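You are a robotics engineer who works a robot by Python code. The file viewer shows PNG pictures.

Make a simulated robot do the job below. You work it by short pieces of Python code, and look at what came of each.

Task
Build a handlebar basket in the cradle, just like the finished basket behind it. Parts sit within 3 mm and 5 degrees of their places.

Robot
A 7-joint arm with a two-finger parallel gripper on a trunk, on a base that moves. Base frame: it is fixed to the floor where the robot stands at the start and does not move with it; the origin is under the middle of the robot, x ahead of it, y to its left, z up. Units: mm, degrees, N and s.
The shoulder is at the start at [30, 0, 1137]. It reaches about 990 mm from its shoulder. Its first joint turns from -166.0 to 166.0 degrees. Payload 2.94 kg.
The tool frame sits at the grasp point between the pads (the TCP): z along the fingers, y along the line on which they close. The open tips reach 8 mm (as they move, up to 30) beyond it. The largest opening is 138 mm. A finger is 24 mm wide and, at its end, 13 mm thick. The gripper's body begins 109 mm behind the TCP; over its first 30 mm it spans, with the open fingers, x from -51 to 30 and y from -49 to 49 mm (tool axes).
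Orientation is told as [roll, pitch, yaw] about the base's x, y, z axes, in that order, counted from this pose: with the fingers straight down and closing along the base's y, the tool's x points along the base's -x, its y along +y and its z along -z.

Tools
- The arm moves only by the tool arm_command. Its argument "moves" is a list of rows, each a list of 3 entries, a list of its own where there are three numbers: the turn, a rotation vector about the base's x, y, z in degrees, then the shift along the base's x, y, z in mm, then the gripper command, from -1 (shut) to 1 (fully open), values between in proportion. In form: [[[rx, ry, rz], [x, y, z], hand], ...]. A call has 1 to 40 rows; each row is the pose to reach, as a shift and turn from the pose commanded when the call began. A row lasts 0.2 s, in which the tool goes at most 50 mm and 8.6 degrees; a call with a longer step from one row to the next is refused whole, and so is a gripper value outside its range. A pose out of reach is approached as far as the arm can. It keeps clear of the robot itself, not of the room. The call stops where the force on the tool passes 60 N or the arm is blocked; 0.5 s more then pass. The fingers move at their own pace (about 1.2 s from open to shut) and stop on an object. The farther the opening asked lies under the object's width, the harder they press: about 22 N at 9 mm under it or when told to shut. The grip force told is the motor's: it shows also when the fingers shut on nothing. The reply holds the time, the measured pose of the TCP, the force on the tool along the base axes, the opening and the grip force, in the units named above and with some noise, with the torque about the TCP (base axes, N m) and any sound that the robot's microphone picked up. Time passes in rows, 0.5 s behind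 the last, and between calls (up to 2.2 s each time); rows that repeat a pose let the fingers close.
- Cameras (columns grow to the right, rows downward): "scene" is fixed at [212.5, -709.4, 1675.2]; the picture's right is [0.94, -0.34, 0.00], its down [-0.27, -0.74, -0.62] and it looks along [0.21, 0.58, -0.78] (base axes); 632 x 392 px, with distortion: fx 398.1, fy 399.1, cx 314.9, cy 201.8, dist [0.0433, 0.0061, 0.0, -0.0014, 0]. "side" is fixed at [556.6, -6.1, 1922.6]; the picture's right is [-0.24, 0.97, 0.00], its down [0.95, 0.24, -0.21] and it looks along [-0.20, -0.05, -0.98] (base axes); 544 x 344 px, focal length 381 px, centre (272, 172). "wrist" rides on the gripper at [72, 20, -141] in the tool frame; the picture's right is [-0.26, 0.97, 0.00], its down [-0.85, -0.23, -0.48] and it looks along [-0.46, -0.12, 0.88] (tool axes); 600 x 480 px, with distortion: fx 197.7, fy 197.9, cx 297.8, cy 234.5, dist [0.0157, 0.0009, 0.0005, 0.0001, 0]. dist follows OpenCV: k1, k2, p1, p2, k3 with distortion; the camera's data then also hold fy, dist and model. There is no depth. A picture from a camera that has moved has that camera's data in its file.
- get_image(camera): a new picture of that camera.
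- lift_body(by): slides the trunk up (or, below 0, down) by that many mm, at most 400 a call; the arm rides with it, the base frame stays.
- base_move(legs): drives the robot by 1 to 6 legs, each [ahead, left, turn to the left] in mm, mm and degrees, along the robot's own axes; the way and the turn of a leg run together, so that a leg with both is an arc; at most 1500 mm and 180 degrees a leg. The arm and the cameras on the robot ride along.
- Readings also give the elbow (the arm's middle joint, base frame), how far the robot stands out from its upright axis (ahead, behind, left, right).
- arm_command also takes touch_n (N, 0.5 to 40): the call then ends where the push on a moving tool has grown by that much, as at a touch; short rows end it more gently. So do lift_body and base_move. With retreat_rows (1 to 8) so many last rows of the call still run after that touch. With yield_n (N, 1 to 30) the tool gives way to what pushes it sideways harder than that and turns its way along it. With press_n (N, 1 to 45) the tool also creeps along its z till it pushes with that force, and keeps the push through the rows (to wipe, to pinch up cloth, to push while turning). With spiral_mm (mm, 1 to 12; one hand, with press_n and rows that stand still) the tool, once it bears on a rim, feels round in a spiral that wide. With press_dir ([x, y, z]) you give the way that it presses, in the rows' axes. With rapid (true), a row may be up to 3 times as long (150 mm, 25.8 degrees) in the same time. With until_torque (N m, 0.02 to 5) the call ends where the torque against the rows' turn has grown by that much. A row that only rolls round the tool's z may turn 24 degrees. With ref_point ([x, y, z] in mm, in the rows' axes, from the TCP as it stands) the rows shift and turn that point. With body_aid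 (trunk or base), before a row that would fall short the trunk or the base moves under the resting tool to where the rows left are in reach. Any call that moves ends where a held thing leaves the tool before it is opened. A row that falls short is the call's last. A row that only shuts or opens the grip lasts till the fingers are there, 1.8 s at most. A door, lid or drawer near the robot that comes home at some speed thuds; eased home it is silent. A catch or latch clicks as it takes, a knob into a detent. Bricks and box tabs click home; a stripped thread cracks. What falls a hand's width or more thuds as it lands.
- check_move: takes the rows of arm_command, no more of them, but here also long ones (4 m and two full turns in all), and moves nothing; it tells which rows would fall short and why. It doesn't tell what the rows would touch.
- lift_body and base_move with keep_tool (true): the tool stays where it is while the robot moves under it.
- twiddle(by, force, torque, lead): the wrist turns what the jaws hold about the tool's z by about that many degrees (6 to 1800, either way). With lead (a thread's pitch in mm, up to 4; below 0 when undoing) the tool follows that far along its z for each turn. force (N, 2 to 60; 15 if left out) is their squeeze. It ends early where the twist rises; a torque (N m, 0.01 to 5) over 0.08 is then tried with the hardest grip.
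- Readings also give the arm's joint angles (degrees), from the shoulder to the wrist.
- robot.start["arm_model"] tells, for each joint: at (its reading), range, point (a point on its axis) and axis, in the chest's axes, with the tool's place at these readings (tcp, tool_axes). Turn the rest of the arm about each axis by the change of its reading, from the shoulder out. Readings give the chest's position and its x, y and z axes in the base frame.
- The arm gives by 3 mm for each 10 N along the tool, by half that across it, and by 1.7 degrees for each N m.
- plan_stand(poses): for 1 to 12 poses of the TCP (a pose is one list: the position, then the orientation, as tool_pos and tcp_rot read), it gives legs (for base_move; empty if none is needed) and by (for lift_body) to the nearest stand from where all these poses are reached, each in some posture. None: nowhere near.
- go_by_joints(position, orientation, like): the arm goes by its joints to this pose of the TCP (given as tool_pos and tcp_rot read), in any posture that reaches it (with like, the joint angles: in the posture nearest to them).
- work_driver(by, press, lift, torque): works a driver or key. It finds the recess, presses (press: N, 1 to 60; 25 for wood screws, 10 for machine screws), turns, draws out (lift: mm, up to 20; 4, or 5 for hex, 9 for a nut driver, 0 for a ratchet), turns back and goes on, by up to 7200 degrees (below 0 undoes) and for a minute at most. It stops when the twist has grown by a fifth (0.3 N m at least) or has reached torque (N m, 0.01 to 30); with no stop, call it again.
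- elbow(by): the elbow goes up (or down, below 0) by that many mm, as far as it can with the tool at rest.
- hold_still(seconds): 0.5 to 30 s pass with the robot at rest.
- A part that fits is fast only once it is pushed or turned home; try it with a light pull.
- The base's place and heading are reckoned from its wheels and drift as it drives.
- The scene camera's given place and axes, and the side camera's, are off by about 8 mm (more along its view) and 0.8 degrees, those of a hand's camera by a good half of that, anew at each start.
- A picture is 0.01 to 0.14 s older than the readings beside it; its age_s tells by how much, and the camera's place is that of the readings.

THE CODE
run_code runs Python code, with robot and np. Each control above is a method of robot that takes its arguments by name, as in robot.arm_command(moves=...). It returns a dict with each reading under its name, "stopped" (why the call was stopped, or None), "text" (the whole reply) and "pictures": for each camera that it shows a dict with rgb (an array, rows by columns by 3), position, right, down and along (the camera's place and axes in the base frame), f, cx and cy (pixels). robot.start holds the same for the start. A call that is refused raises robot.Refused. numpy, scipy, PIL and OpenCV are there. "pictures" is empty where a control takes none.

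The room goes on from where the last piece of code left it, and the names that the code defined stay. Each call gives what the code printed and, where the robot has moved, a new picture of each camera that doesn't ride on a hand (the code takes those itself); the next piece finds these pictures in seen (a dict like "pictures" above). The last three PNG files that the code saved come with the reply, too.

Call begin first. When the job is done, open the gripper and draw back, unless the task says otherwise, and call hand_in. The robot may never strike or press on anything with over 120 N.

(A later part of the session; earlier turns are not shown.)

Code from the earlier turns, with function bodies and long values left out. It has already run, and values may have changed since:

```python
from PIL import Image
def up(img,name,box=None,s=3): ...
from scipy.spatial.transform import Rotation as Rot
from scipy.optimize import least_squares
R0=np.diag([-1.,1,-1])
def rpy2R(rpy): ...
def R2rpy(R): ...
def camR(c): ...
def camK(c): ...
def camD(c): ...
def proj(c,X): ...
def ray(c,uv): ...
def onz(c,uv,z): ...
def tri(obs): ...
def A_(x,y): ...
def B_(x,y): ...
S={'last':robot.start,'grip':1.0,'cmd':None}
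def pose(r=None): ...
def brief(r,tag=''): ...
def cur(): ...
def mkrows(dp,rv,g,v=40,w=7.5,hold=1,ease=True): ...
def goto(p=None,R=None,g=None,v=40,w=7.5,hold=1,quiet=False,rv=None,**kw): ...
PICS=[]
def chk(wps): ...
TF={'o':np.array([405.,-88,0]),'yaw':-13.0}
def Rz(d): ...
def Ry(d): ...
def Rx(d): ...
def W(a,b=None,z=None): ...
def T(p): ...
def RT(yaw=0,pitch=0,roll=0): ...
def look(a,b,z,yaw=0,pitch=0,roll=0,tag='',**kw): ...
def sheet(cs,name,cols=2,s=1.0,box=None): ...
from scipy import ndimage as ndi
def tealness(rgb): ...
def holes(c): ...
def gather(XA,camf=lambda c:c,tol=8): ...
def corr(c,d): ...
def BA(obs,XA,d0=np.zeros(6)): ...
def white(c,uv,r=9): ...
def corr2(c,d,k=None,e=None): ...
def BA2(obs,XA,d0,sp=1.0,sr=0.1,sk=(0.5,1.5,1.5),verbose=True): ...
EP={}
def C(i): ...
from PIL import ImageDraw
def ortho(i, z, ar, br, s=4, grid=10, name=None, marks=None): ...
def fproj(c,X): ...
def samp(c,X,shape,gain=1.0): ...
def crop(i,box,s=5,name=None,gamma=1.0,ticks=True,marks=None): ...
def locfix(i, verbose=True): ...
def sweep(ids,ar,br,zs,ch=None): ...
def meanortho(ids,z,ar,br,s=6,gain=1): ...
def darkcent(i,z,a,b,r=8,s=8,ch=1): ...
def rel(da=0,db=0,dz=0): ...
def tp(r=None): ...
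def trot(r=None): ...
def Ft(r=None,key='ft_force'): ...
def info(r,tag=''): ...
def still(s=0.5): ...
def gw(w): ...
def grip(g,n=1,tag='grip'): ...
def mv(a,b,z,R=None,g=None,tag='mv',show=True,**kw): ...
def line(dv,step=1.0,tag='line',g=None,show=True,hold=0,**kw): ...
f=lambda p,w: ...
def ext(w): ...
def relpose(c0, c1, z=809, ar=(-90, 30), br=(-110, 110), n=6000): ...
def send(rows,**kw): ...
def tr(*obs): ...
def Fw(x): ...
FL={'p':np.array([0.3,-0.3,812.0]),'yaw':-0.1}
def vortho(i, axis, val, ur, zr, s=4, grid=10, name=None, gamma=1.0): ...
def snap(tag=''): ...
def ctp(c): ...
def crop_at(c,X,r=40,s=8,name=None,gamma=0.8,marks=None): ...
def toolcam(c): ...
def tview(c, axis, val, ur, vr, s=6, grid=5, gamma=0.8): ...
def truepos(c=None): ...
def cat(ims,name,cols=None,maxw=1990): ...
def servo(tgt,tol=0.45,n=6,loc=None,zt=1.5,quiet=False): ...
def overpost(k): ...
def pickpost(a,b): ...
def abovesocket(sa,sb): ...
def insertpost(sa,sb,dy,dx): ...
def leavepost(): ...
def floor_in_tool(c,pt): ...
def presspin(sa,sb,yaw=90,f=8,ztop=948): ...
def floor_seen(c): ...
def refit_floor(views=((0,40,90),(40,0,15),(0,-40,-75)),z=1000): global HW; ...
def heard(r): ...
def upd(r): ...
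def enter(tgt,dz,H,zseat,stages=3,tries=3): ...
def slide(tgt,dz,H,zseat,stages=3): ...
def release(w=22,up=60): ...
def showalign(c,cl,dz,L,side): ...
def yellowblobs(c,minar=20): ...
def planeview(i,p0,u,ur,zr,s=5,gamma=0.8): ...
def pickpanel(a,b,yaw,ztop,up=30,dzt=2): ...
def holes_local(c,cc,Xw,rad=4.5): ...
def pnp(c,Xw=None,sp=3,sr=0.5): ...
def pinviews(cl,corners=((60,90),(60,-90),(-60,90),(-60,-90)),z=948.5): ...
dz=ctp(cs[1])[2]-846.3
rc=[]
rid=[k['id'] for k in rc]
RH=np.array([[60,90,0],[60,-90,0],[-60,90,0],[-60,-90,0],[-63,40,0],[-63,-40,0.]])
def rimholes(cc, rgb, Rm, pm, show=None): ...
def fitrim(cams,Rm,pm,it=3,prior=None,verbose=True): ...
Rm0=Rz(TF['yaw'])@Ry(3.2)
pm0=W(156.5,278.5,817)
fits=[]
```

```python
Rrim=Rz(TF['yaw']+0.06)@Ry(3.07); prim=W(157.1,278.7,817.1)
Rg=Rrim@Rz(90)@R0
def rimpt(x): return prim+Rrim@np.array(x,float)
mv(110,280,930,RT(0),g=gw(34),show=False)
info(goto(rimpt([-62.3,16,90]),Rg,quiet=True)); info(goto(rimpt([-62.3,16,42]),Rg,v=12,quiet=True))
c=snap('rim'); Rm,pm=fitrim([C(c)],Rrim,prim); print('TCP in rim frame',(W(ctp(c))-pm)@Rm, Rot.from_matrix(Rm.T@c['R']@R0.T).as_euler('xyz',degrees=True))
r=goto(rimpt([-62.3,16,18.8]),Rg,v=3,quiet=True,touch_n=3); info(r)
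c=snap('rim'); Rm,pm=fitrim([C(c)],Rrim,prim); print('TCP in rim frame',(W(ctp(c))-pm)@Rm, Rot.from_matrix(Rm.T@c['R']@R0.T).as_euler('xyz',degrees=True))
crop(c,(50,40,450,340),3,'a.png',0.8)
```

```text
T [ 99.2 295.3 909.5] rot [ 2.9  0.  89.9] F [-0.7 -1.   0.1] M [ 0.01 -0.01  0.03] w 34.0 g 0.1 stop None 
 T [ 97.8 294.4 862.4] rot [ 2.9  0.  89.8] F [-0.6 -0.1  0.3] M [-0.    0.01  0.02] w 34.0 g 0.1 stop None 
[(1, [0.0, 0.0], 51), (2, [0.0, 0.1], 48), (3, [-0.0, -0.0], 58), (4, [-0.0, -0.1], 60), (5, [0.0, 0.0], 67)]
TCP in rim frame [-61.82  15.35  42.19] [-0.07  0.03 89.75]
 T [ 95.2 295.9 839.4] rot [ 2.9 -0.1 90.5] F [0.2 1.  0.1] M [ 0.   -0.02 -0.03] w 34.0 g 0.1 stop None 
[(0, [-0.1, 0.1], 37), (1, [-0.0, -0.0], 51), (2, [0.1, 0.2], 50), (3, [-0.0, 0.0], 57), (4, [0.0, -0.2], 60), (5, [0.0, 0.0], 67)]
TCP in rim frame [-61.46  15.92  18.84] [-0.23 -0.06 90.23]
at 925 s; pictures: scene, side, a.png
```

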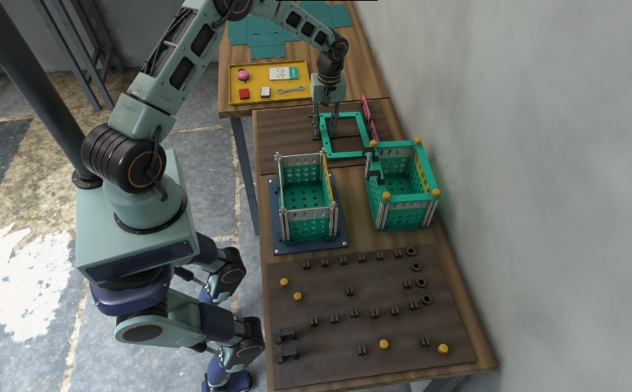

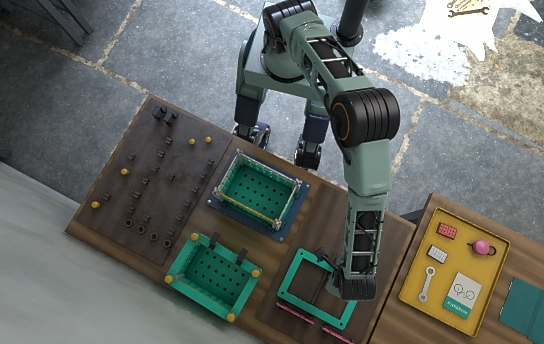

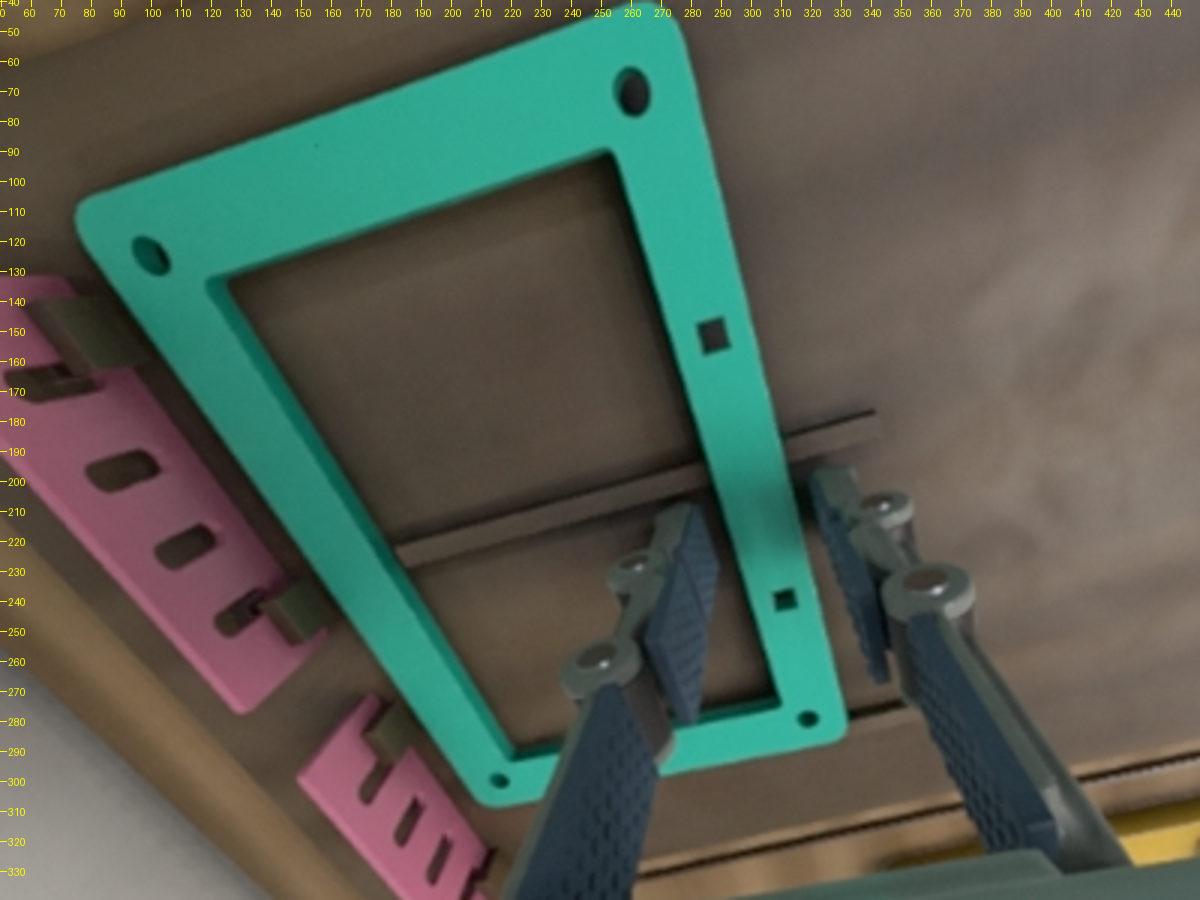

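```python
RIN={'R':(c['R'].T@Rm),'p':(pm-W(ctp(c)))@c['R']}
def rim_in_tool(c,verbose=True):
    cc=toolcam(c); Rm,pm=fitrim([cc],RIN['R'],RIN['p'],verbose=verbose); RIN['R'],RIN['p']=Rm,pm
    # tool orientation that would make the rim level with yaw 0
    e=Rot.from_matrix((Rz(90)@R0)@Rm).as_euler('xyz',degrees=True)
    print('rim in tool',pm,'tilt if tool at RT(90):',e); return Rm,pm
grip(gw(25)); grip(-1,2); c=snap('rim g'); rim_in_tool(c)
r=line((0,0,20),2,touch_n=8,hold=2); c=snap('rim l'); rim_in_tool(c)
t=tp(); mv(t[0]-10,t[1],t[2]+40,RT(90),v=10,w=1); info(still(2)); c=snap('rim l'); rim_in_tool(c)
crop(c,(50,40,450,340),3,'a.png',0.8)
```

```text
grip T [ 95.1 296.  839.5] rot [ 3.4  0.  90.4] F [0.  0.2 0.1] M [0.   0.03 0.  ] w 25.2 g 0.1 stop None 
grip T [ 95.  296.  839.2] rot [ 3.  -0.1 90.4] F [-0.1  0.2 -0.2] M [-0.03  0.04 -0.01] w 19.8 g 22.8 stop None 
[(1, [0.0, 0.0], 51), (2, [0.1, 0.1], 50), (3, [0.0, -0.0], 58), (4, [-0.0, -0.2], 62), (5, [-0.1, 0.0], 68)]
rim in tool [ 16.15 -62.59  18.64] tilt if tool at RT(90): [ 0.2  -0.14 -0.16]
line T [ 95.1 294.3 858.8] rot [ 3.  -0.2 90.4] F [-0.   0.1 -0.4] M [ 0.03  0.03 -0.01] w 19.8 g 22.0 stop None 
[(0, [-0.1, -0.0], 43), (1, [0.1, 0.0], 51), (2, [0.2, 0.3], 55), (3, [-0.0, 0.0], 58), (4, [0.0, -0.2], 67), (5, [-0.1, -0.1], 69)]
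rim in tool [ 16.1  -62.55  18.93] tilt if tool at RT(90): [ 0.04 -0.18 -0.15]
mv T [ 84.5 294.7 900.6] rot [ 0.1  0.  90. ] F [-0.5 -0.4 -0.3] M [0.04 0.05 0.02] w 19.8 g 21.8 stop None 
 T [ 84.2 294.8 900.4] rot [ 0.2  0.  90. ] F [-0.2  0.1 -0.9] M [0.03 0.11 0.  ] w 19.8 g 22.0 stop None 
[(0, [-0.2, 0.1], 40), (1, [0.0, -0.0], 52), (2, [0.1, 0.3], 55), (3, [-0.0, 0.0], 59), (4, [-0.0, -0.2], 70), (5, [0.0, -0.0], 72)]
rim in tool [ 16.09 -62.54  19.02] tilt if tool at RT(90): [ 0.08 -0.13 -0.12]
at 933 s; pictures: scene, side, a.png
```

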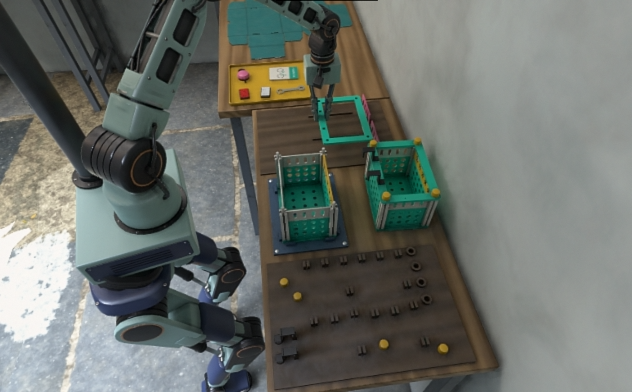

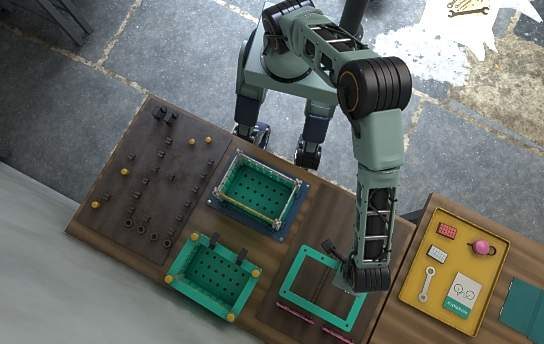

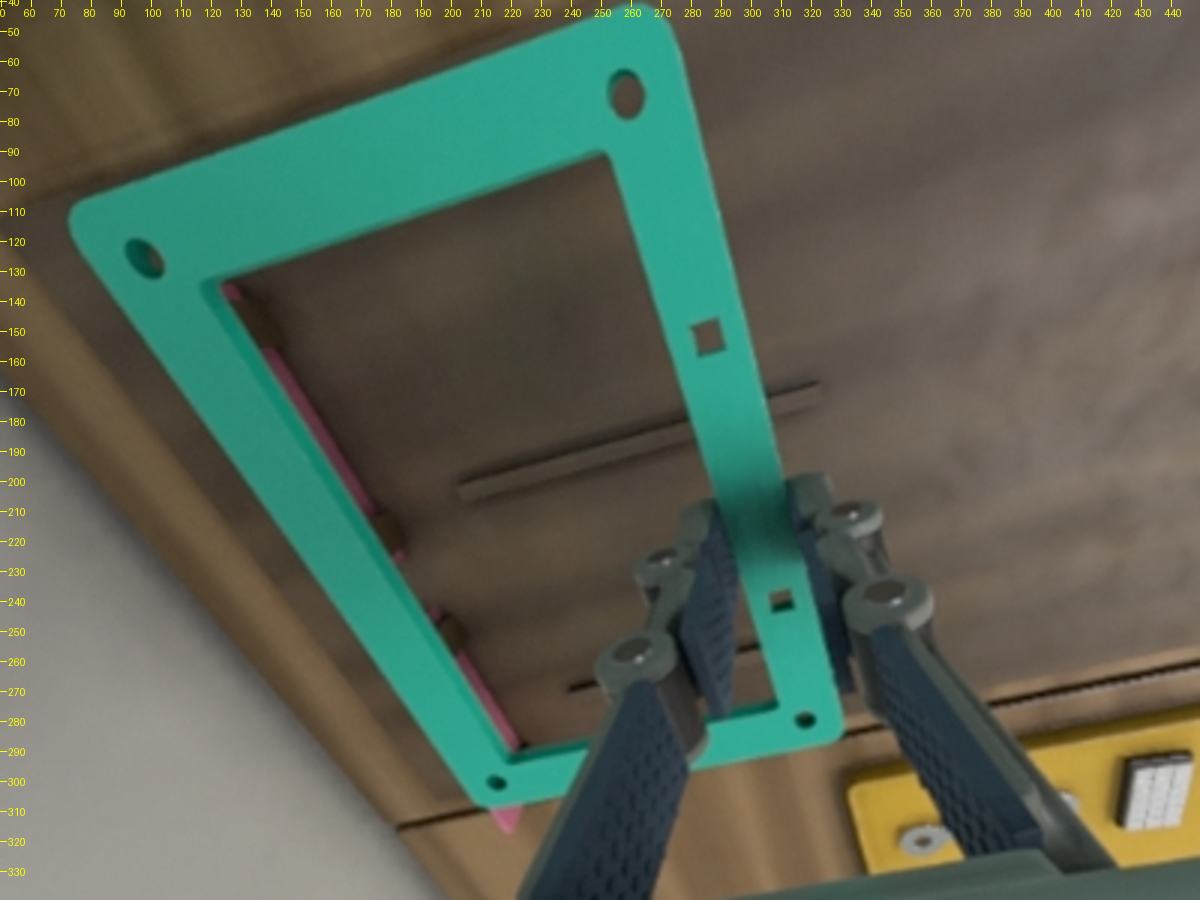

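```python
mv(-62.6,294,1000,RT(89.7),v=20,show=False); mv(-62.6,16.7,1000,RT(89.7),v=25,show=False); mv(-62.6,16.7,980,RT(89.7),v=5)
def rim_world(c=None,verbose=False):
    c=c or snap('rim'); p,n,rms=truepos(c); Rt=Rot.from_rotvec(EP[c['id']][3:],degrees=True).as_matrix()@c['R']
    Rm=Rt@RIN['R']; pm=W(p)+Rt@RIN['p']; e=Rot.from_matrix(Rz(-TF['yaw']-FL['yaw'])@Rm).as_euler('xyz',degrees=True)
    return T(pm)-np.r_[FL['p'][:2],0],e,n
c=snap('rim'); rim_in_tool(c); print(rim_world(c))
cat([crop(c,(50,40,450,340),3,None,0.8)]+pinviews([c],z=948.5)+pinviews([c],z=ctp(c)[2]-19),'a.png')
```

```text
mv T [-63.7  16.5 980.2] rot [-0.2  0.  89.6] F [-0.7  0.6 -0.4] M [ 0.    0.07 -0.01] w 19.8 g 21.9 stop None 
[(0, [-0.1, 0.2], 42), (1, [-0.0, -0.0], 56), (2, [0.2, 0.1], 57), (3, [-0.1, -0.0], 58), (4, [-0.2, -0.2], 70), (5, [0.2, 0.1], 65)]
rim in tool [ 16.06 -62.64  18.99] tilt if tool at RT(90): [ 0.04  0.05 -0.06]
(array([ -0.39,  -0.16, 962.04]), array([ 0.2 , -0.22, -0.16]), 12)
at 941 s; pictures: scene, side, a.png
```

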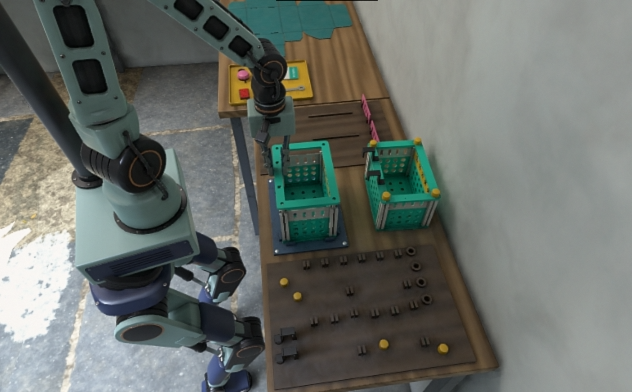

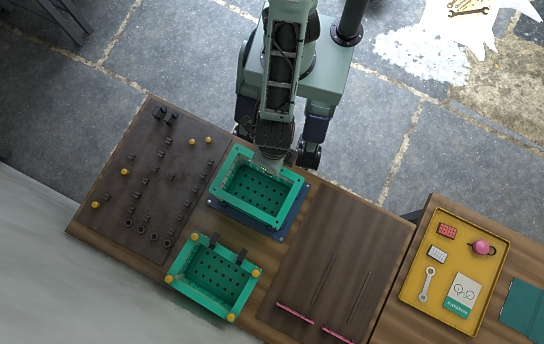

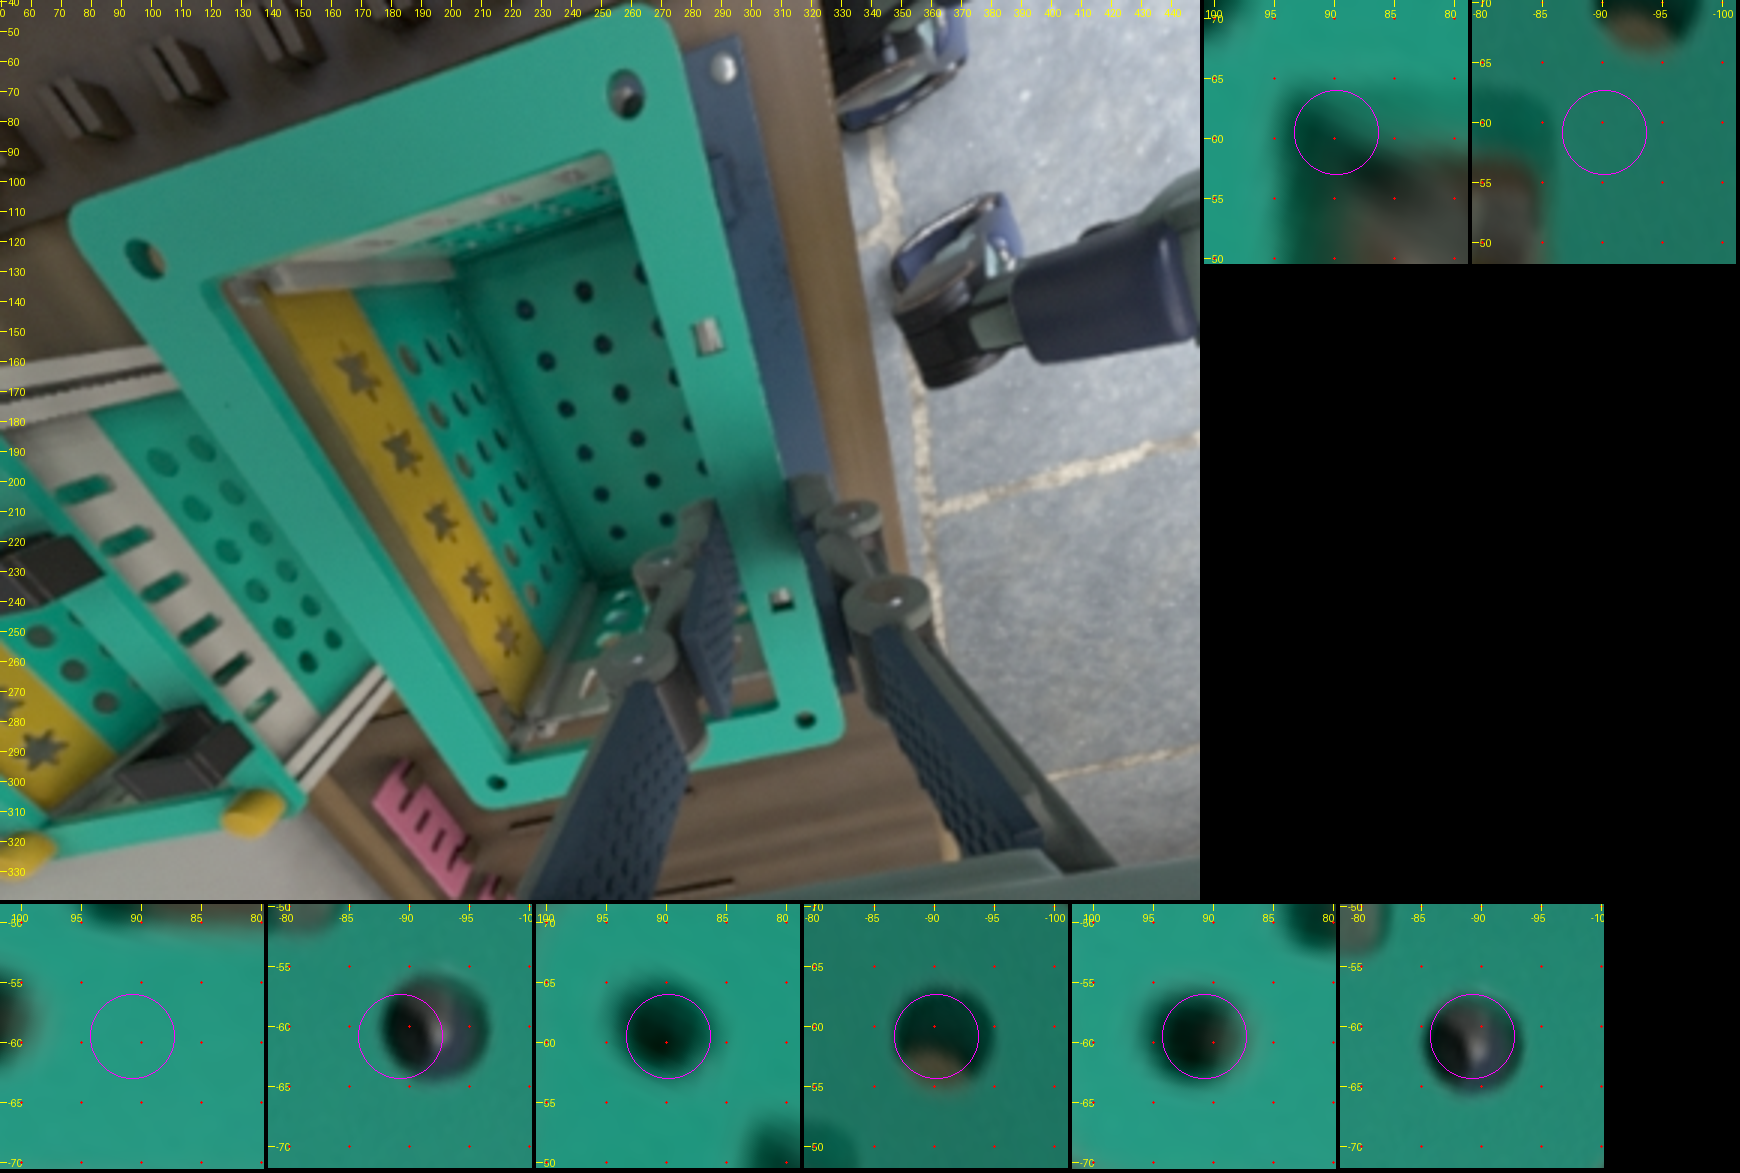

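```python
def rimservo(z,off=(0,0),n=8,tol=0.3,ytol=0.12):
    for k in range(n):
        p,e,nn=rim_world(); print('  rim',p,e,nn)
        d=np.array([off[0]-p[0],off[1]-p[1],z-p[2]])
        if np.abs(d[:2]).max()<tol and abs(d[2])<1.2 and abs(e[2])<ytol: break
        if k==n-1: break
        if abs(d[2])<1.2: d[2]=0
        dy=-e[2] if abs(e[2])>=ytol else 0
        v=rel(*(d*0.8))-np.cross([0,0,np.radians(dy)],rel(62.5,-16.2,0))
        send([[[0,0,float(dy)],list(map(float,v)),S['grip']]]*2)
    return p
rimservo(957.5)
r=line((0,0,-9),0.4,touch_n=3); print(rim_world())
```

```text
rim [ -0.37  -0.13 962.09] [ 0.18 -0.21 -0.14] 12
  rim [  0.67  -0.2  958.52] [ 0.19 -0.29 -0.15] 13
  rim [  0.15   0.67 958.34] [ 0.18 -0.08  0.39] 12
  rim [ -0.33  -0.03 958.47] [ 0.26 -0.04 -0.19] 12
  rim [ -0.24   0.22 958.32] [ 0.22 -0.04 -0.21] 12
  rim [  0.01  -0.3  958.1 ] [-0.33  0.15  0.37] 13
  rim [  0.35   0.23 958.92] [-0.3   0.04 -0.04] 12
  rim [  0.35   0.1  957.52] [-0.27 -0.02 -0.04] 12
line T [-62.7  16.4 967.4] rot [ 0.   0.3 89.7] F [-0.2 -0.1 -0.9] M [0.02 0.06 0.02] w 19.8 g 22.2 stop None 
(array([  0.35,   0.28, 948.3 ]), array([-0.26,  0.05,  0.05]), 13)
at 950 s; pictures: scene, side
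```

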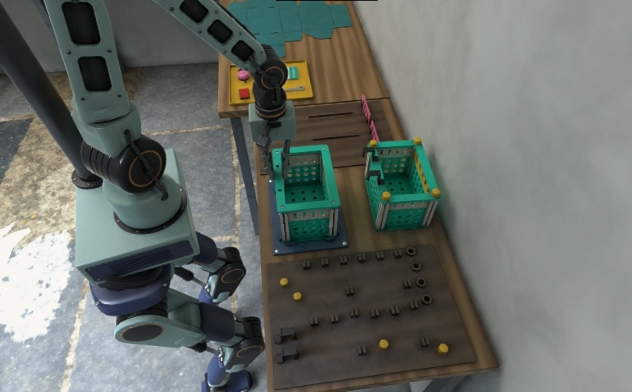

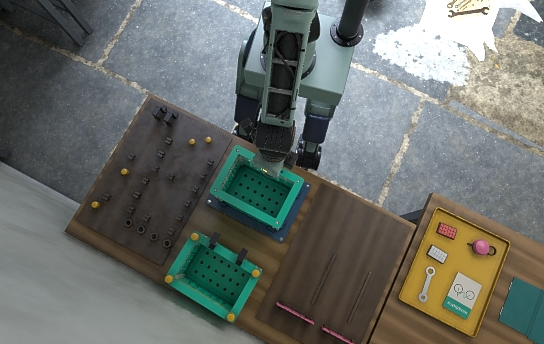

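```python
c=snap('rim'); im0=crop(c,(50,40,450,340),2,None,0.8)
r=line((0,0,-16),0.4,touch_n=4); print(rim_world())
c=snap('rim'); 
cat([im0,crop(c,(50,40,450,340),3,None,0.8)],'a.png')
```

```text
SOUND (957.0, ['heard: snap'], array([-62.,  17., 956.]))
line T [-62.3  16.8 956.3] rot [-0.3  0.2 89.7] F [ 0.1 -0.3  0.2] M [ 0.16 -0.04  0.  ] w 19.8 g 21.4 stop stopped in row 32: the force on the tool changed by as much as was asked; the commanded pose now lies on the row's line, as far along as the tool got heard: snap
(array([  0.46,   0.58, 937.71]), array([-0.1 , -0.1 , -0.07]), 11)
at 957 s; pictures: scene, side, a.png
```

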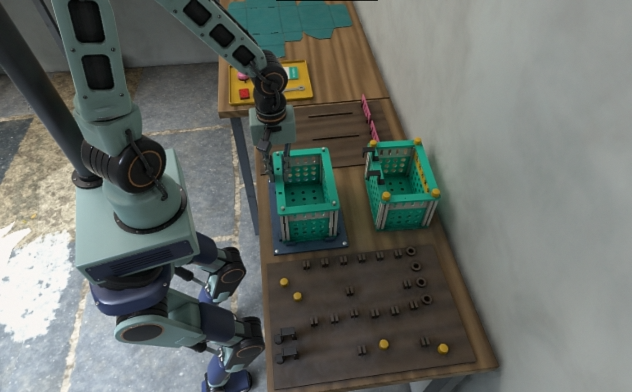

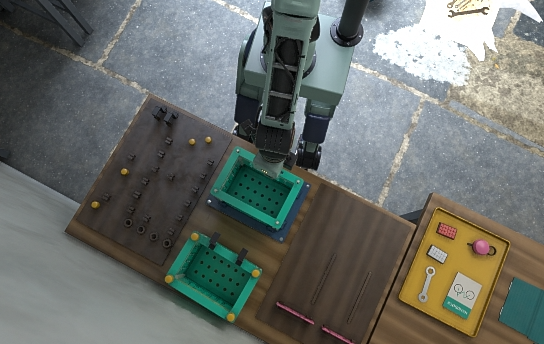

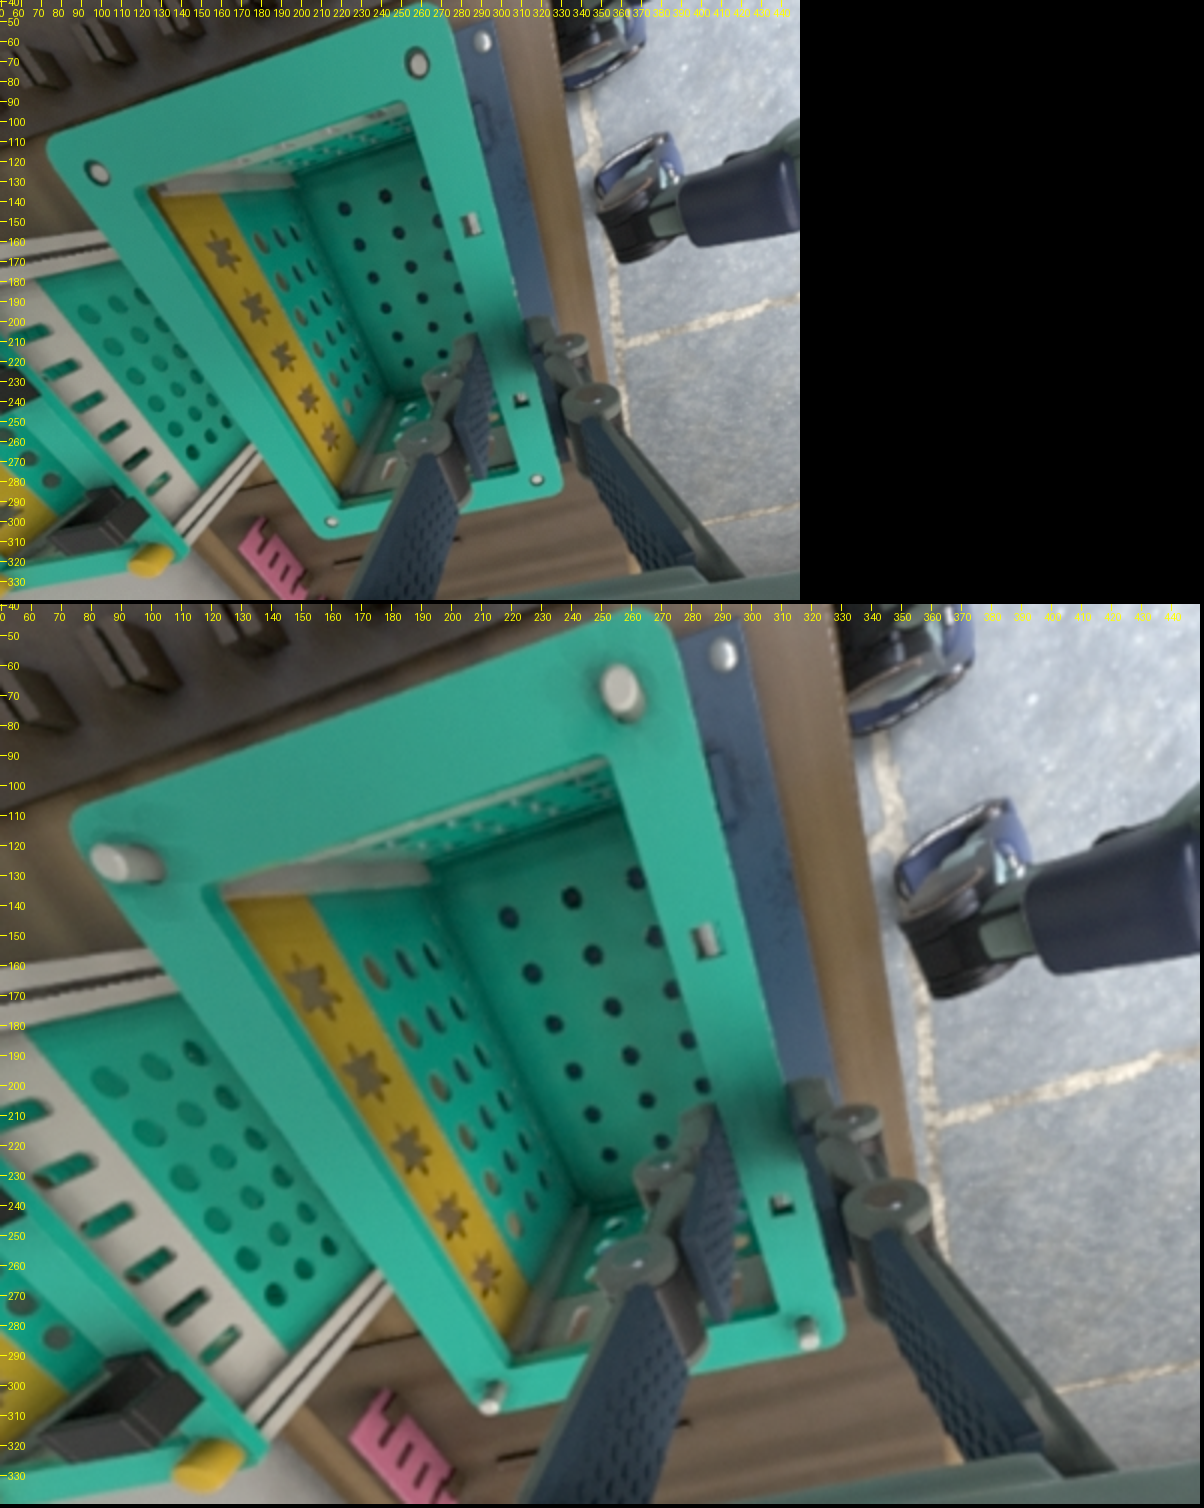

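```python
grip(gw(36),2); line((0,0,50),10,touch_n=5,show=False)
def presspin(sa,sb,yaw=90,f=4,ztop=948.5):
    p=T(Fw([sa,sb,0])); z=ztop+ext(0)
    t=tp(); mv(t[0],t[1],max(t[2],z+30),show=False); 
    mv(p[0],p[1],z+30,RT(yaw),g=gw(2),show=False); mv(p[0],p[1],z+4,RT(yaw),v=6,show=False)
    r=line((0,0,-10),0.3,touch_n=f,tag='press %d %d'%(sa,sb))
    line((0,0,25),6,show=False); return r
for sa,sb in ((-60,90),(60,90),(60,-90),(-60,-90)):
    presspin(sa,sb,0)
```

```text
grip T [-62.4  16.7 956.3] rot [-0.3  0.2 89.7] F [ 0.1 -0.3  0.3] M [0.01 0.   0.01] w 36.2 g 0.1 stop None 
   SOUND (970.0, ['heard: pop'], array([-59.,  91., 974.]))
press -60 90 T [-59.   91.  973.6] rot [ 0.2 -0.3  0.3] F [-0.8 -0.2  1. ] M [0.02 0.   0.  ] w 0.2 g 16.4 stop stopped in row 19: the force on the tool changed by as much as was asked; the commanded pose now lies on the row's line, as far along as the tool got heard: pop
   SOUND (979.8, ['heard: snap'], array([ 61.,  90., 974.]))
press 60 90 T [ 60.9  89.8 973.7] rot [ 0.1  0.2 -0.2] F [0.2 0.4 0. ] M [ 0.04 -0.    0.01] w 0.2 g 15.9 stop stopped in row 20: the force on the tool changed by as much as was asked; the commanded pose now lies on the row's line, as far along as the tool got heard: snap
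   SOUND (989.5, ['heard: snap'], array([ 60., -90., 973.]))
press 60 -90 T [ 59.7 -89.7 973.3] rot [ 0.1  0.2 -0.2] F [ 0.5 -0.2 -0.2] M [ 0.04  0.02 -0.01] w 0.2 g 16.3 stop stopped in row 19: the force on the tool changed by as much as was asked; the commanded pose now lies on the row's line, as far along as the tool got heard: snap
press -60 -90 T [-59.  -90.4 972.4] rot [-0.2 -0.1  0.1] F [-0.1 -0.2  0. ] M [-0.    0.01  0.02] w 0.2 g 15.6 stop stopped in row 20: the force on the tool changed by as much as was asked; the commanded pose now lies on the row's line, as far along as the tool got
at 1001 s; pictures: scene, side
```

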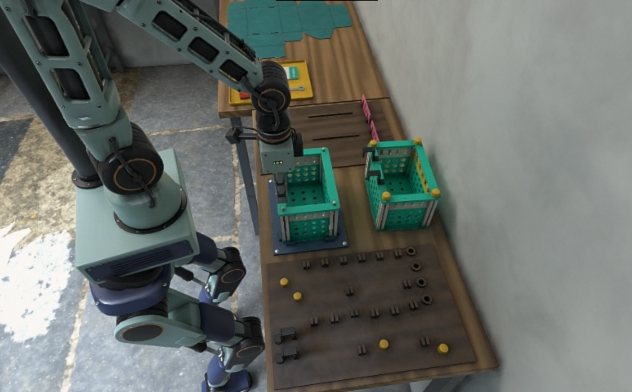

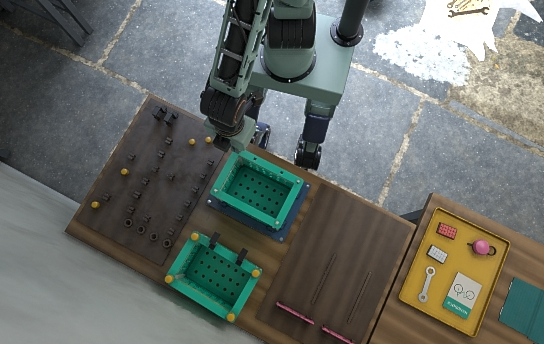

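```python
def tap(sa,sb,ztop=948.5,f=3,tries=4,yaw=0,da=0,db=0,stop=('snap',)):
    p=T(Fw([sa,sb,0])); z=ztop+ext(0); t=tp()
    if np.hypot(t[0]-p[0],t[1]-p[1])>5:
        mv(t[0],t[1],max(t[2],z+30),show=False); mv(p[0],p[1],max(t[2],z+30),RT(yaw),g=gw(2),show=False)
    out=[]
    for k in range(tries):
        mv(p[0]+da,p[1]+db,z+4.5,RT(yaw),v=6,show=False)
        r=line((0,0,-8),0.25,touch_n=f,tag='tap %d %d'%(sa,sb)); h=heard(r)
        r2=line((0,0,7),2,show=False); h+=heard(r2); out.append(h)
        if h and h[-1].split()[-1] in stop: break
    line((0,0,20),6,show=False); return out
print(tap(-60,-90)); print(tap(-60,90))
```

```text
SOUND (1006.7, ['heard: snap'], array([-60., -89., 973.]))
tap -60 -90 T [-59.8 -89.3 973.3] rot [-0.2 -0.1  0.1] F [ 0.7 -0.5  1.9] M [-0.01 -0.   -0.02] w 0.2 g 16.5 stop stopped in row 20: the force on the tool changed by as much as was asked; the commanded pose now lies on the row's line, as far along as the tool got heard: snap
[['heard: snap']]
   SOUND (1017.9, ['heard: snap'], array([-60.,  91., 974.]))
tap -60 90 T [-60.1  91.1 973.5] rot [0.1 0.2 0.1] F [ 0.7 -0.   0.3] M [ 0.02 -0.02  0.  ] w 0.2 g 16.3 stop stopped in row 22: the force on the tool changed by as much as was asked; the commanded pose now lies on the row's line, as far along as the tool got heard: snap
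[['heard: snap']]
at 1020 s; pictures: scene, side
```

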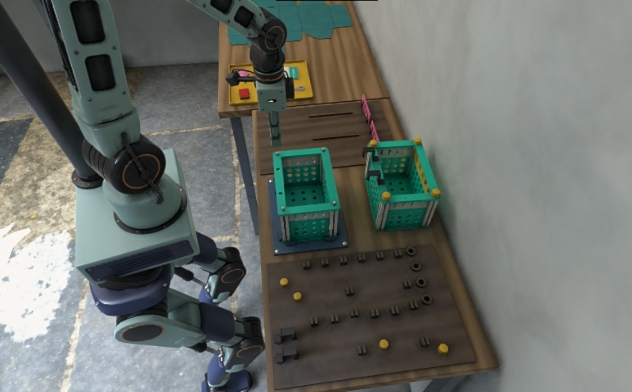

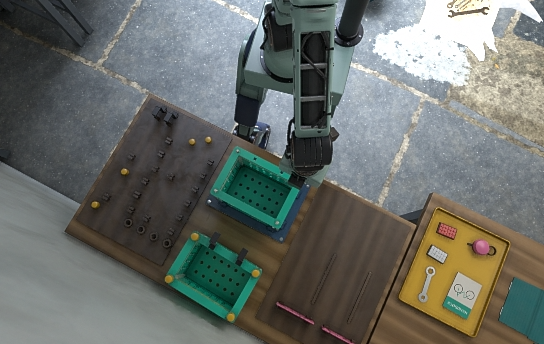

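```python
ims=[]
for z in (927,930,939,942):
    for i in (15,76,16,7,4,3):
        ims.append(ortho(i,z,(170,205),(-100,-62),8,5))
cat(ims,'a.png',6)
ims=[]
for z in (818,821):
    for i in (19,20,21,22,212,2):
        ims.append(ortho(i,z,(-92,-57),(-230,-192),8,5))
cat(ims,'b.png',6)
```

```text
at 1020 s; pictures: a.png, b.png
```

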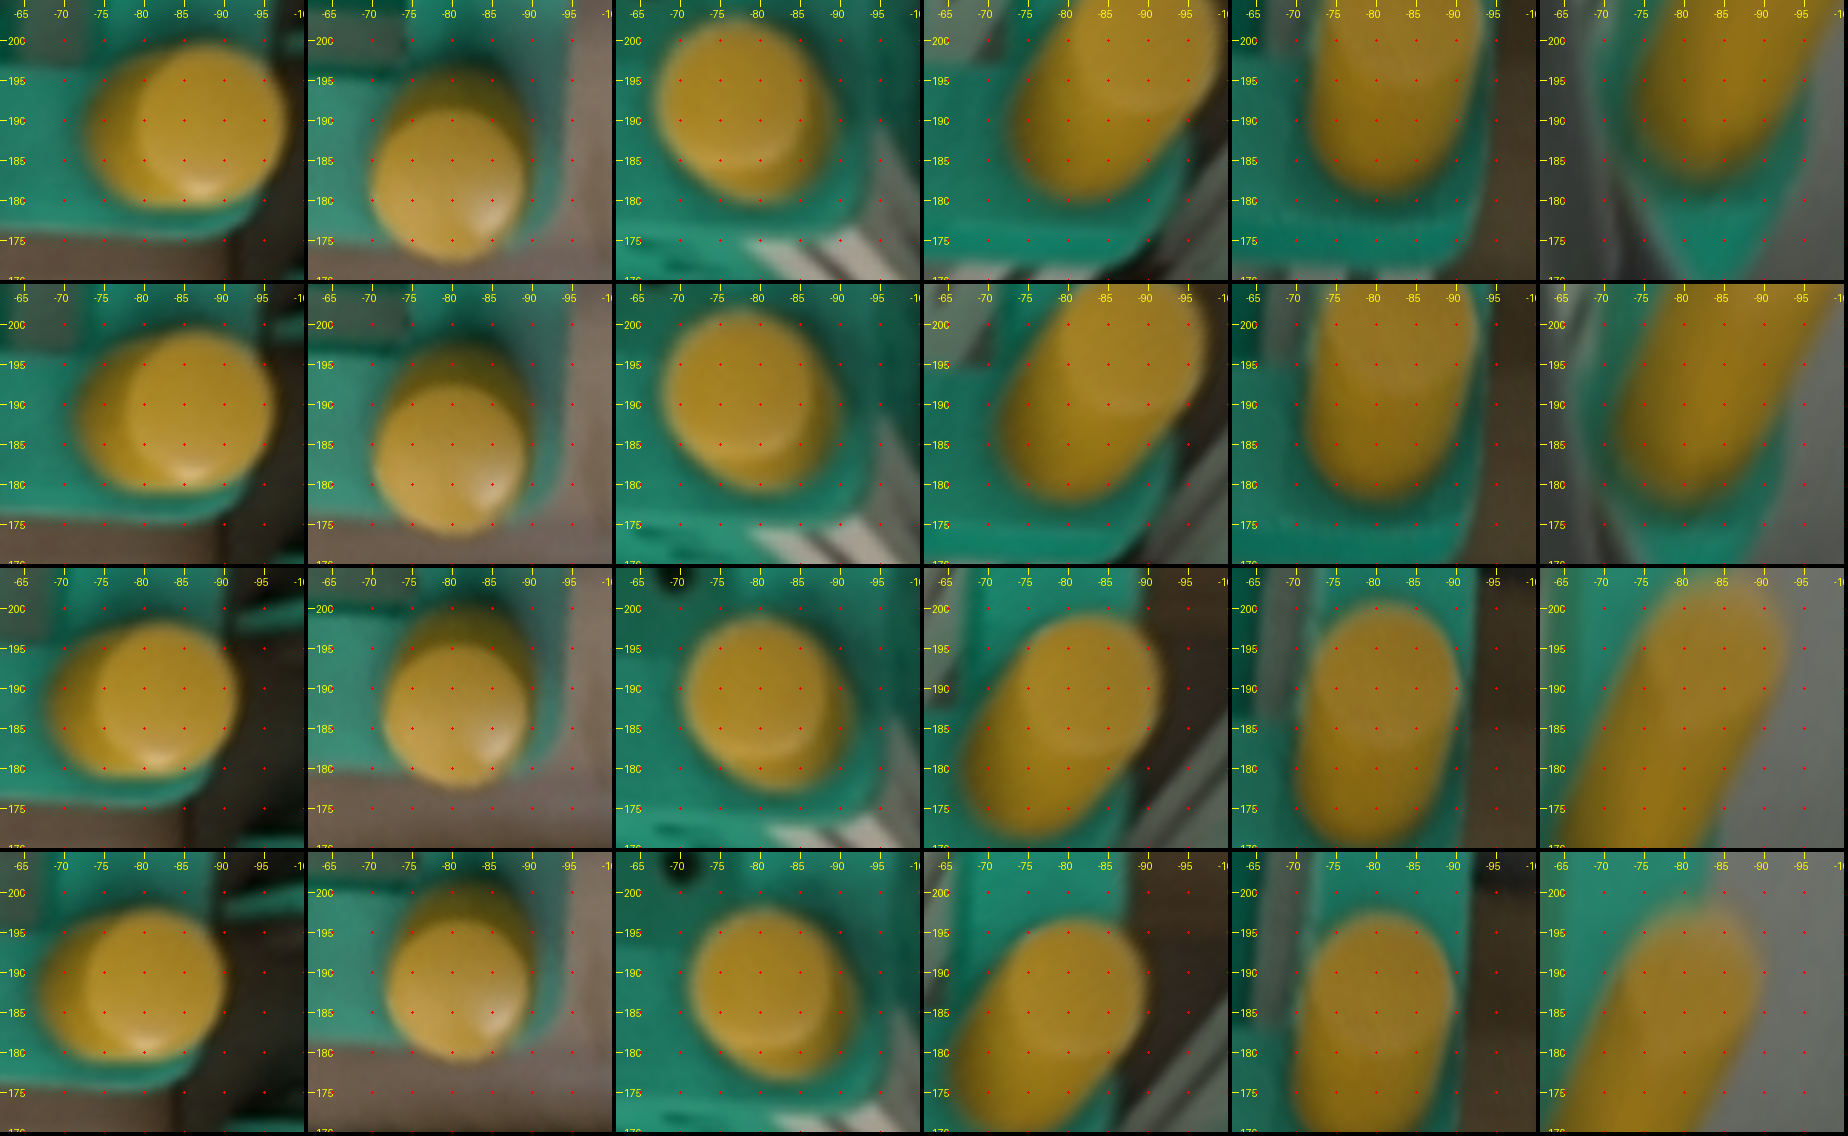

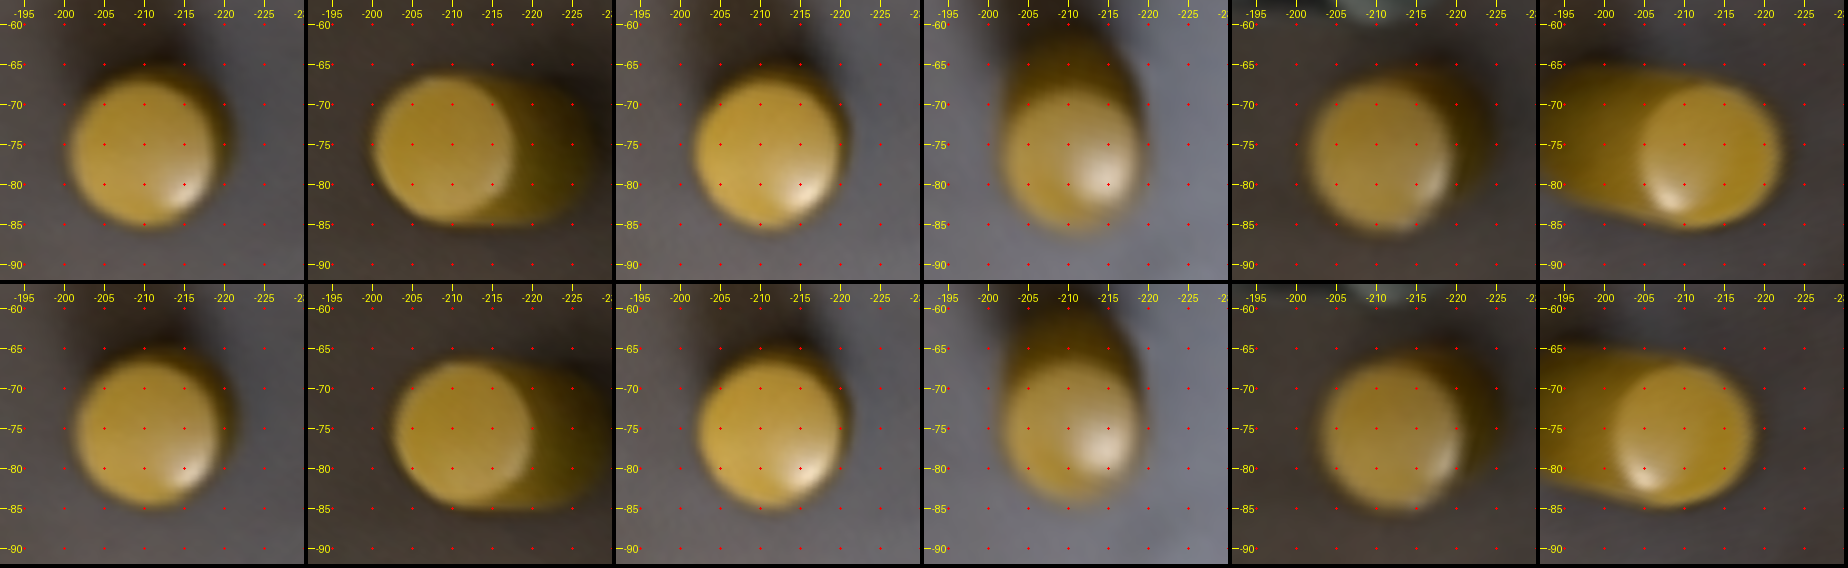

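```python
def capcenter_img(im,s,R0_=8.8):
    # best circle of radius about R0_ on the bright top face
    f=im.astype(float); y=ndi.gaussian_filter((f[...,0]+f[...,1])/2,1.5); gy,gx=np.gradient(y)
    th=np.linspace(0,2*np.pi,90,endpoint=False); best=None; H,Wd=y.shape
    def score(p):
        xs=p[0]+p[2]*np.cos(th); ys=p[1]+p[2]*np.sin(th)
        g=-(ndi.map_coordinates(gx,[ys,xs],order=1)*np.cos(th)+ndi.map_coordinates(gy,[ys,xs],order=1)*np.sin(th))
        return np.sign(g)@np.sqrt(np.abs(g))
    c=[(score((x,yy,R0_*s)),x,yy) for x in np.arange(Wd/2-5*s,Wd/2+5*s,s/3) for yy in np.arange(H/2-5*s,H/2+5*s,s/3)]
    _,x,yy=max(c)
    from scipy.optimize import minimize
    o=minimize(lambda p:-score(p),[x,yy,R0_*s],method='Nelder-Mead'); return o.x
def capworld(c,a,b,z=820.2):
    s=8; im=ortho(c['id'],z,(a-16,a+16),(b-16,b+16),s,0); x,y,r=capcenter_img(np.array(im),s)
    ImageDraw.Draw(im).ellipse([x-r,y-r,x+r,y+r],outline=(255,0,255)); return np.array([a+16-y/s,b+16-x/s]),r/s,im
def captool(c,z):
    s=8; im=tview(c,'z',z,(-16,16),(-16,16),s,0,1.0); x,y,r=capcenter_img(np.array(im),s)
    ImageDraw.Draw(im).ellipse([x-r,y-r,x+r,y+r],outline=(255,0,255)); return np.array([y/s-16,x/s-16]),r/s,im
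def pickcap(a,b,yaw):
    t=tp(); mv(t[0],t[1],1030,g=gw(34),show=False); mv(a,b,1030,RT(yaw),show=False); mv(a,b,865,RT(yaw),v=25,show=False)
    c=snap('cap'); p,r,im=capworld(c,a,b); print('cap at',p,r)
    off=Rz(yaw)@R0@np.array([0,0.2,0])
    r=mv(p[0]-off[0],p[1]-off[1],837.2,RT(yaw),v=4,touch_n=3); assert r['stopped'] is None
    grip(gw(23)); r=grip(gw(9),2); assert 15<r['width']<20
    c1=snap('cap g'); dz=ctp(c1)[2]-820.2
    line((0,0,25),4,show=False,hold=1); c2=snap('cap l'); q,rr,im2=captool(c2,dz); print('dz',dz,'cap in tool',q,rr)
    cat([im,im2,crop(c2,(260,170,350,270),5,None,0.8)],'a.png')
    return dz,q
dz,q=pickcap(-75.7,-210.6,-90)
```

```text
cap at [ -74.7  -212.05] 8.632192478713645
mv T [ -74.7 -211.6  836.4] rot [ -0.1   0.1 -90. ] F [ 0.2  0.2 -1.2] M [-0.01 -0.01  0.01] w 33.8 g 0.0 stop None 
grip T [ -74.7 -211.7  836.4] rot [ -0.1   0.1 -90. ] F [-0.3  0.2  0.2] M [-0.02  0.08  0.01] w 22.7 g 0.1 stop None 
grip T [ -74.7 -211.7  836.4] rot [ -0.1   0.1 -90. ] F [ 0.1  0.2 -0.1] M [-0.04  0.02  0.01] w 18.8 g 21.4 stop None 
dz 16.94970571394208 cap in tool [ 7.45 -1.32] 6.695641496787353
at 1033 s; pictures: scene, side, a.png
```

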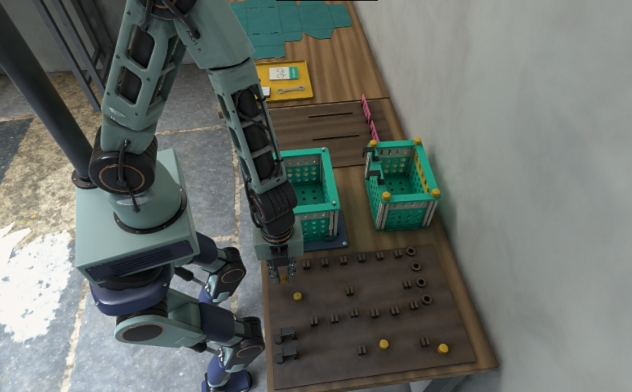

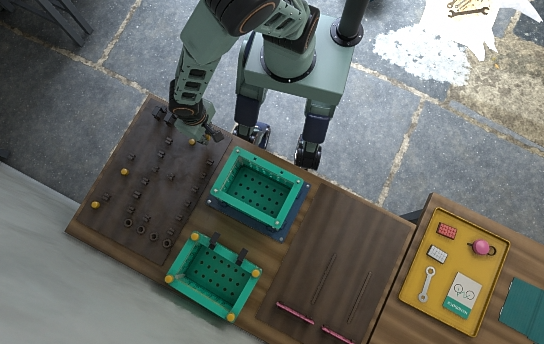

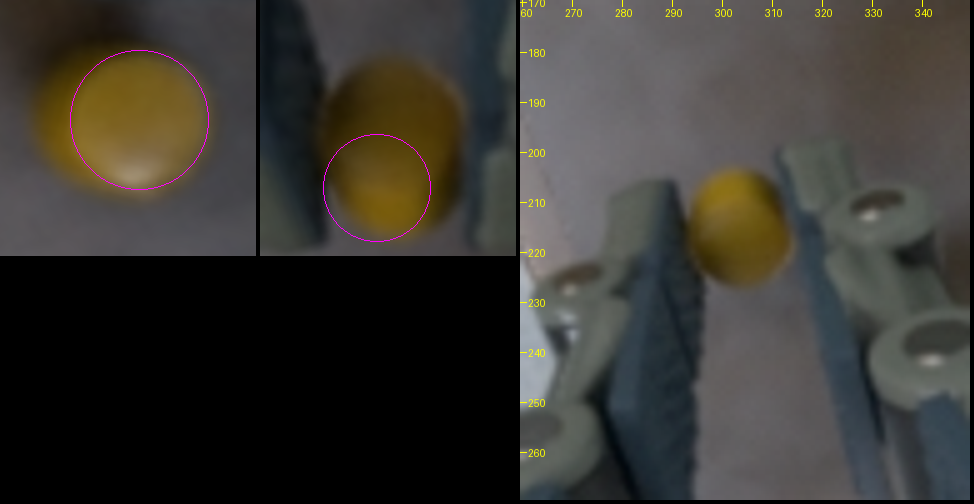

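```python
def captool(c,z):
    s=10; im=tview(c,'z',z,(-16,16),(-16,20),s,0,1.0); f=np.array(im).astype(float)
    y=ndi.gaussian_filter(f[...,0]-f[...,2],2); col=y[:,int(15*s):int(19*s)].mean(1); xs=-16+np.arange(len(col))/s
    def edge(x0,x1,inside):
        seg=(xs>x0)&(xs<x1); v=col[seg]; xx=xs[seg]; g=np.gradient(v)*(1 if inside>0 else -1); g=np.clip(g-0.3*g.max(),0,None); return (g*xx).sum()/g.sum()
    x0=edge(-14,-4,1); x1=edge(9,19,-1); cam=toolcam(c)['position']; k=(z+14-cam[2])/(z-cam[2])
    x1b=cam[0]+(x1-cam[0])*k; dr=ImageDraw.Draw(im)
    for x in (x0,x1): dr.line([(0,(x+16)*s),(320,(x+16)*s)],fill=(255,0,255))
    return np.array([(x0+x1b)/2,0.3]),(x1b-x0)/2,im
q,rr,im=captool(PICS[-1],dz); print(q,rr)
def overpin(sa,sb,yaw,dz,q):
    p=T(Fw([sa,sb,0])); t=tp(); off=Rz(yaw)@R0@np.r_[q,0]; tg=p[:2]-off[:2]
    mv(t[0],t[1],1020,v=30,show=False); mv(tg[0],tg[1],1020,RT(yaw),v=30,show=False); mv(tg[0],tg[1],948.5+14+dz+22,RT(yaw),v=12,show=False,hold=2)
    c=snap('over pin'); print(floor_seen(c),truepos(c)); return tg,c
tg,c=overpin(-60,-90,-90,dz,q)
cat([im,crop(c,(220,100,400,270),4,None,0.8)]+pinviews([c]),'a.png')
```

```text
[-0.12  0.3 ] 8.418413254804586
[  0.92  -0.53 811.42  -0.3   18.  ] (array([ -62.61,  -88.  , 1002.42]), 18, np.float64(0.05))
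at 1038 s; pictures: scene, side, a.png
```

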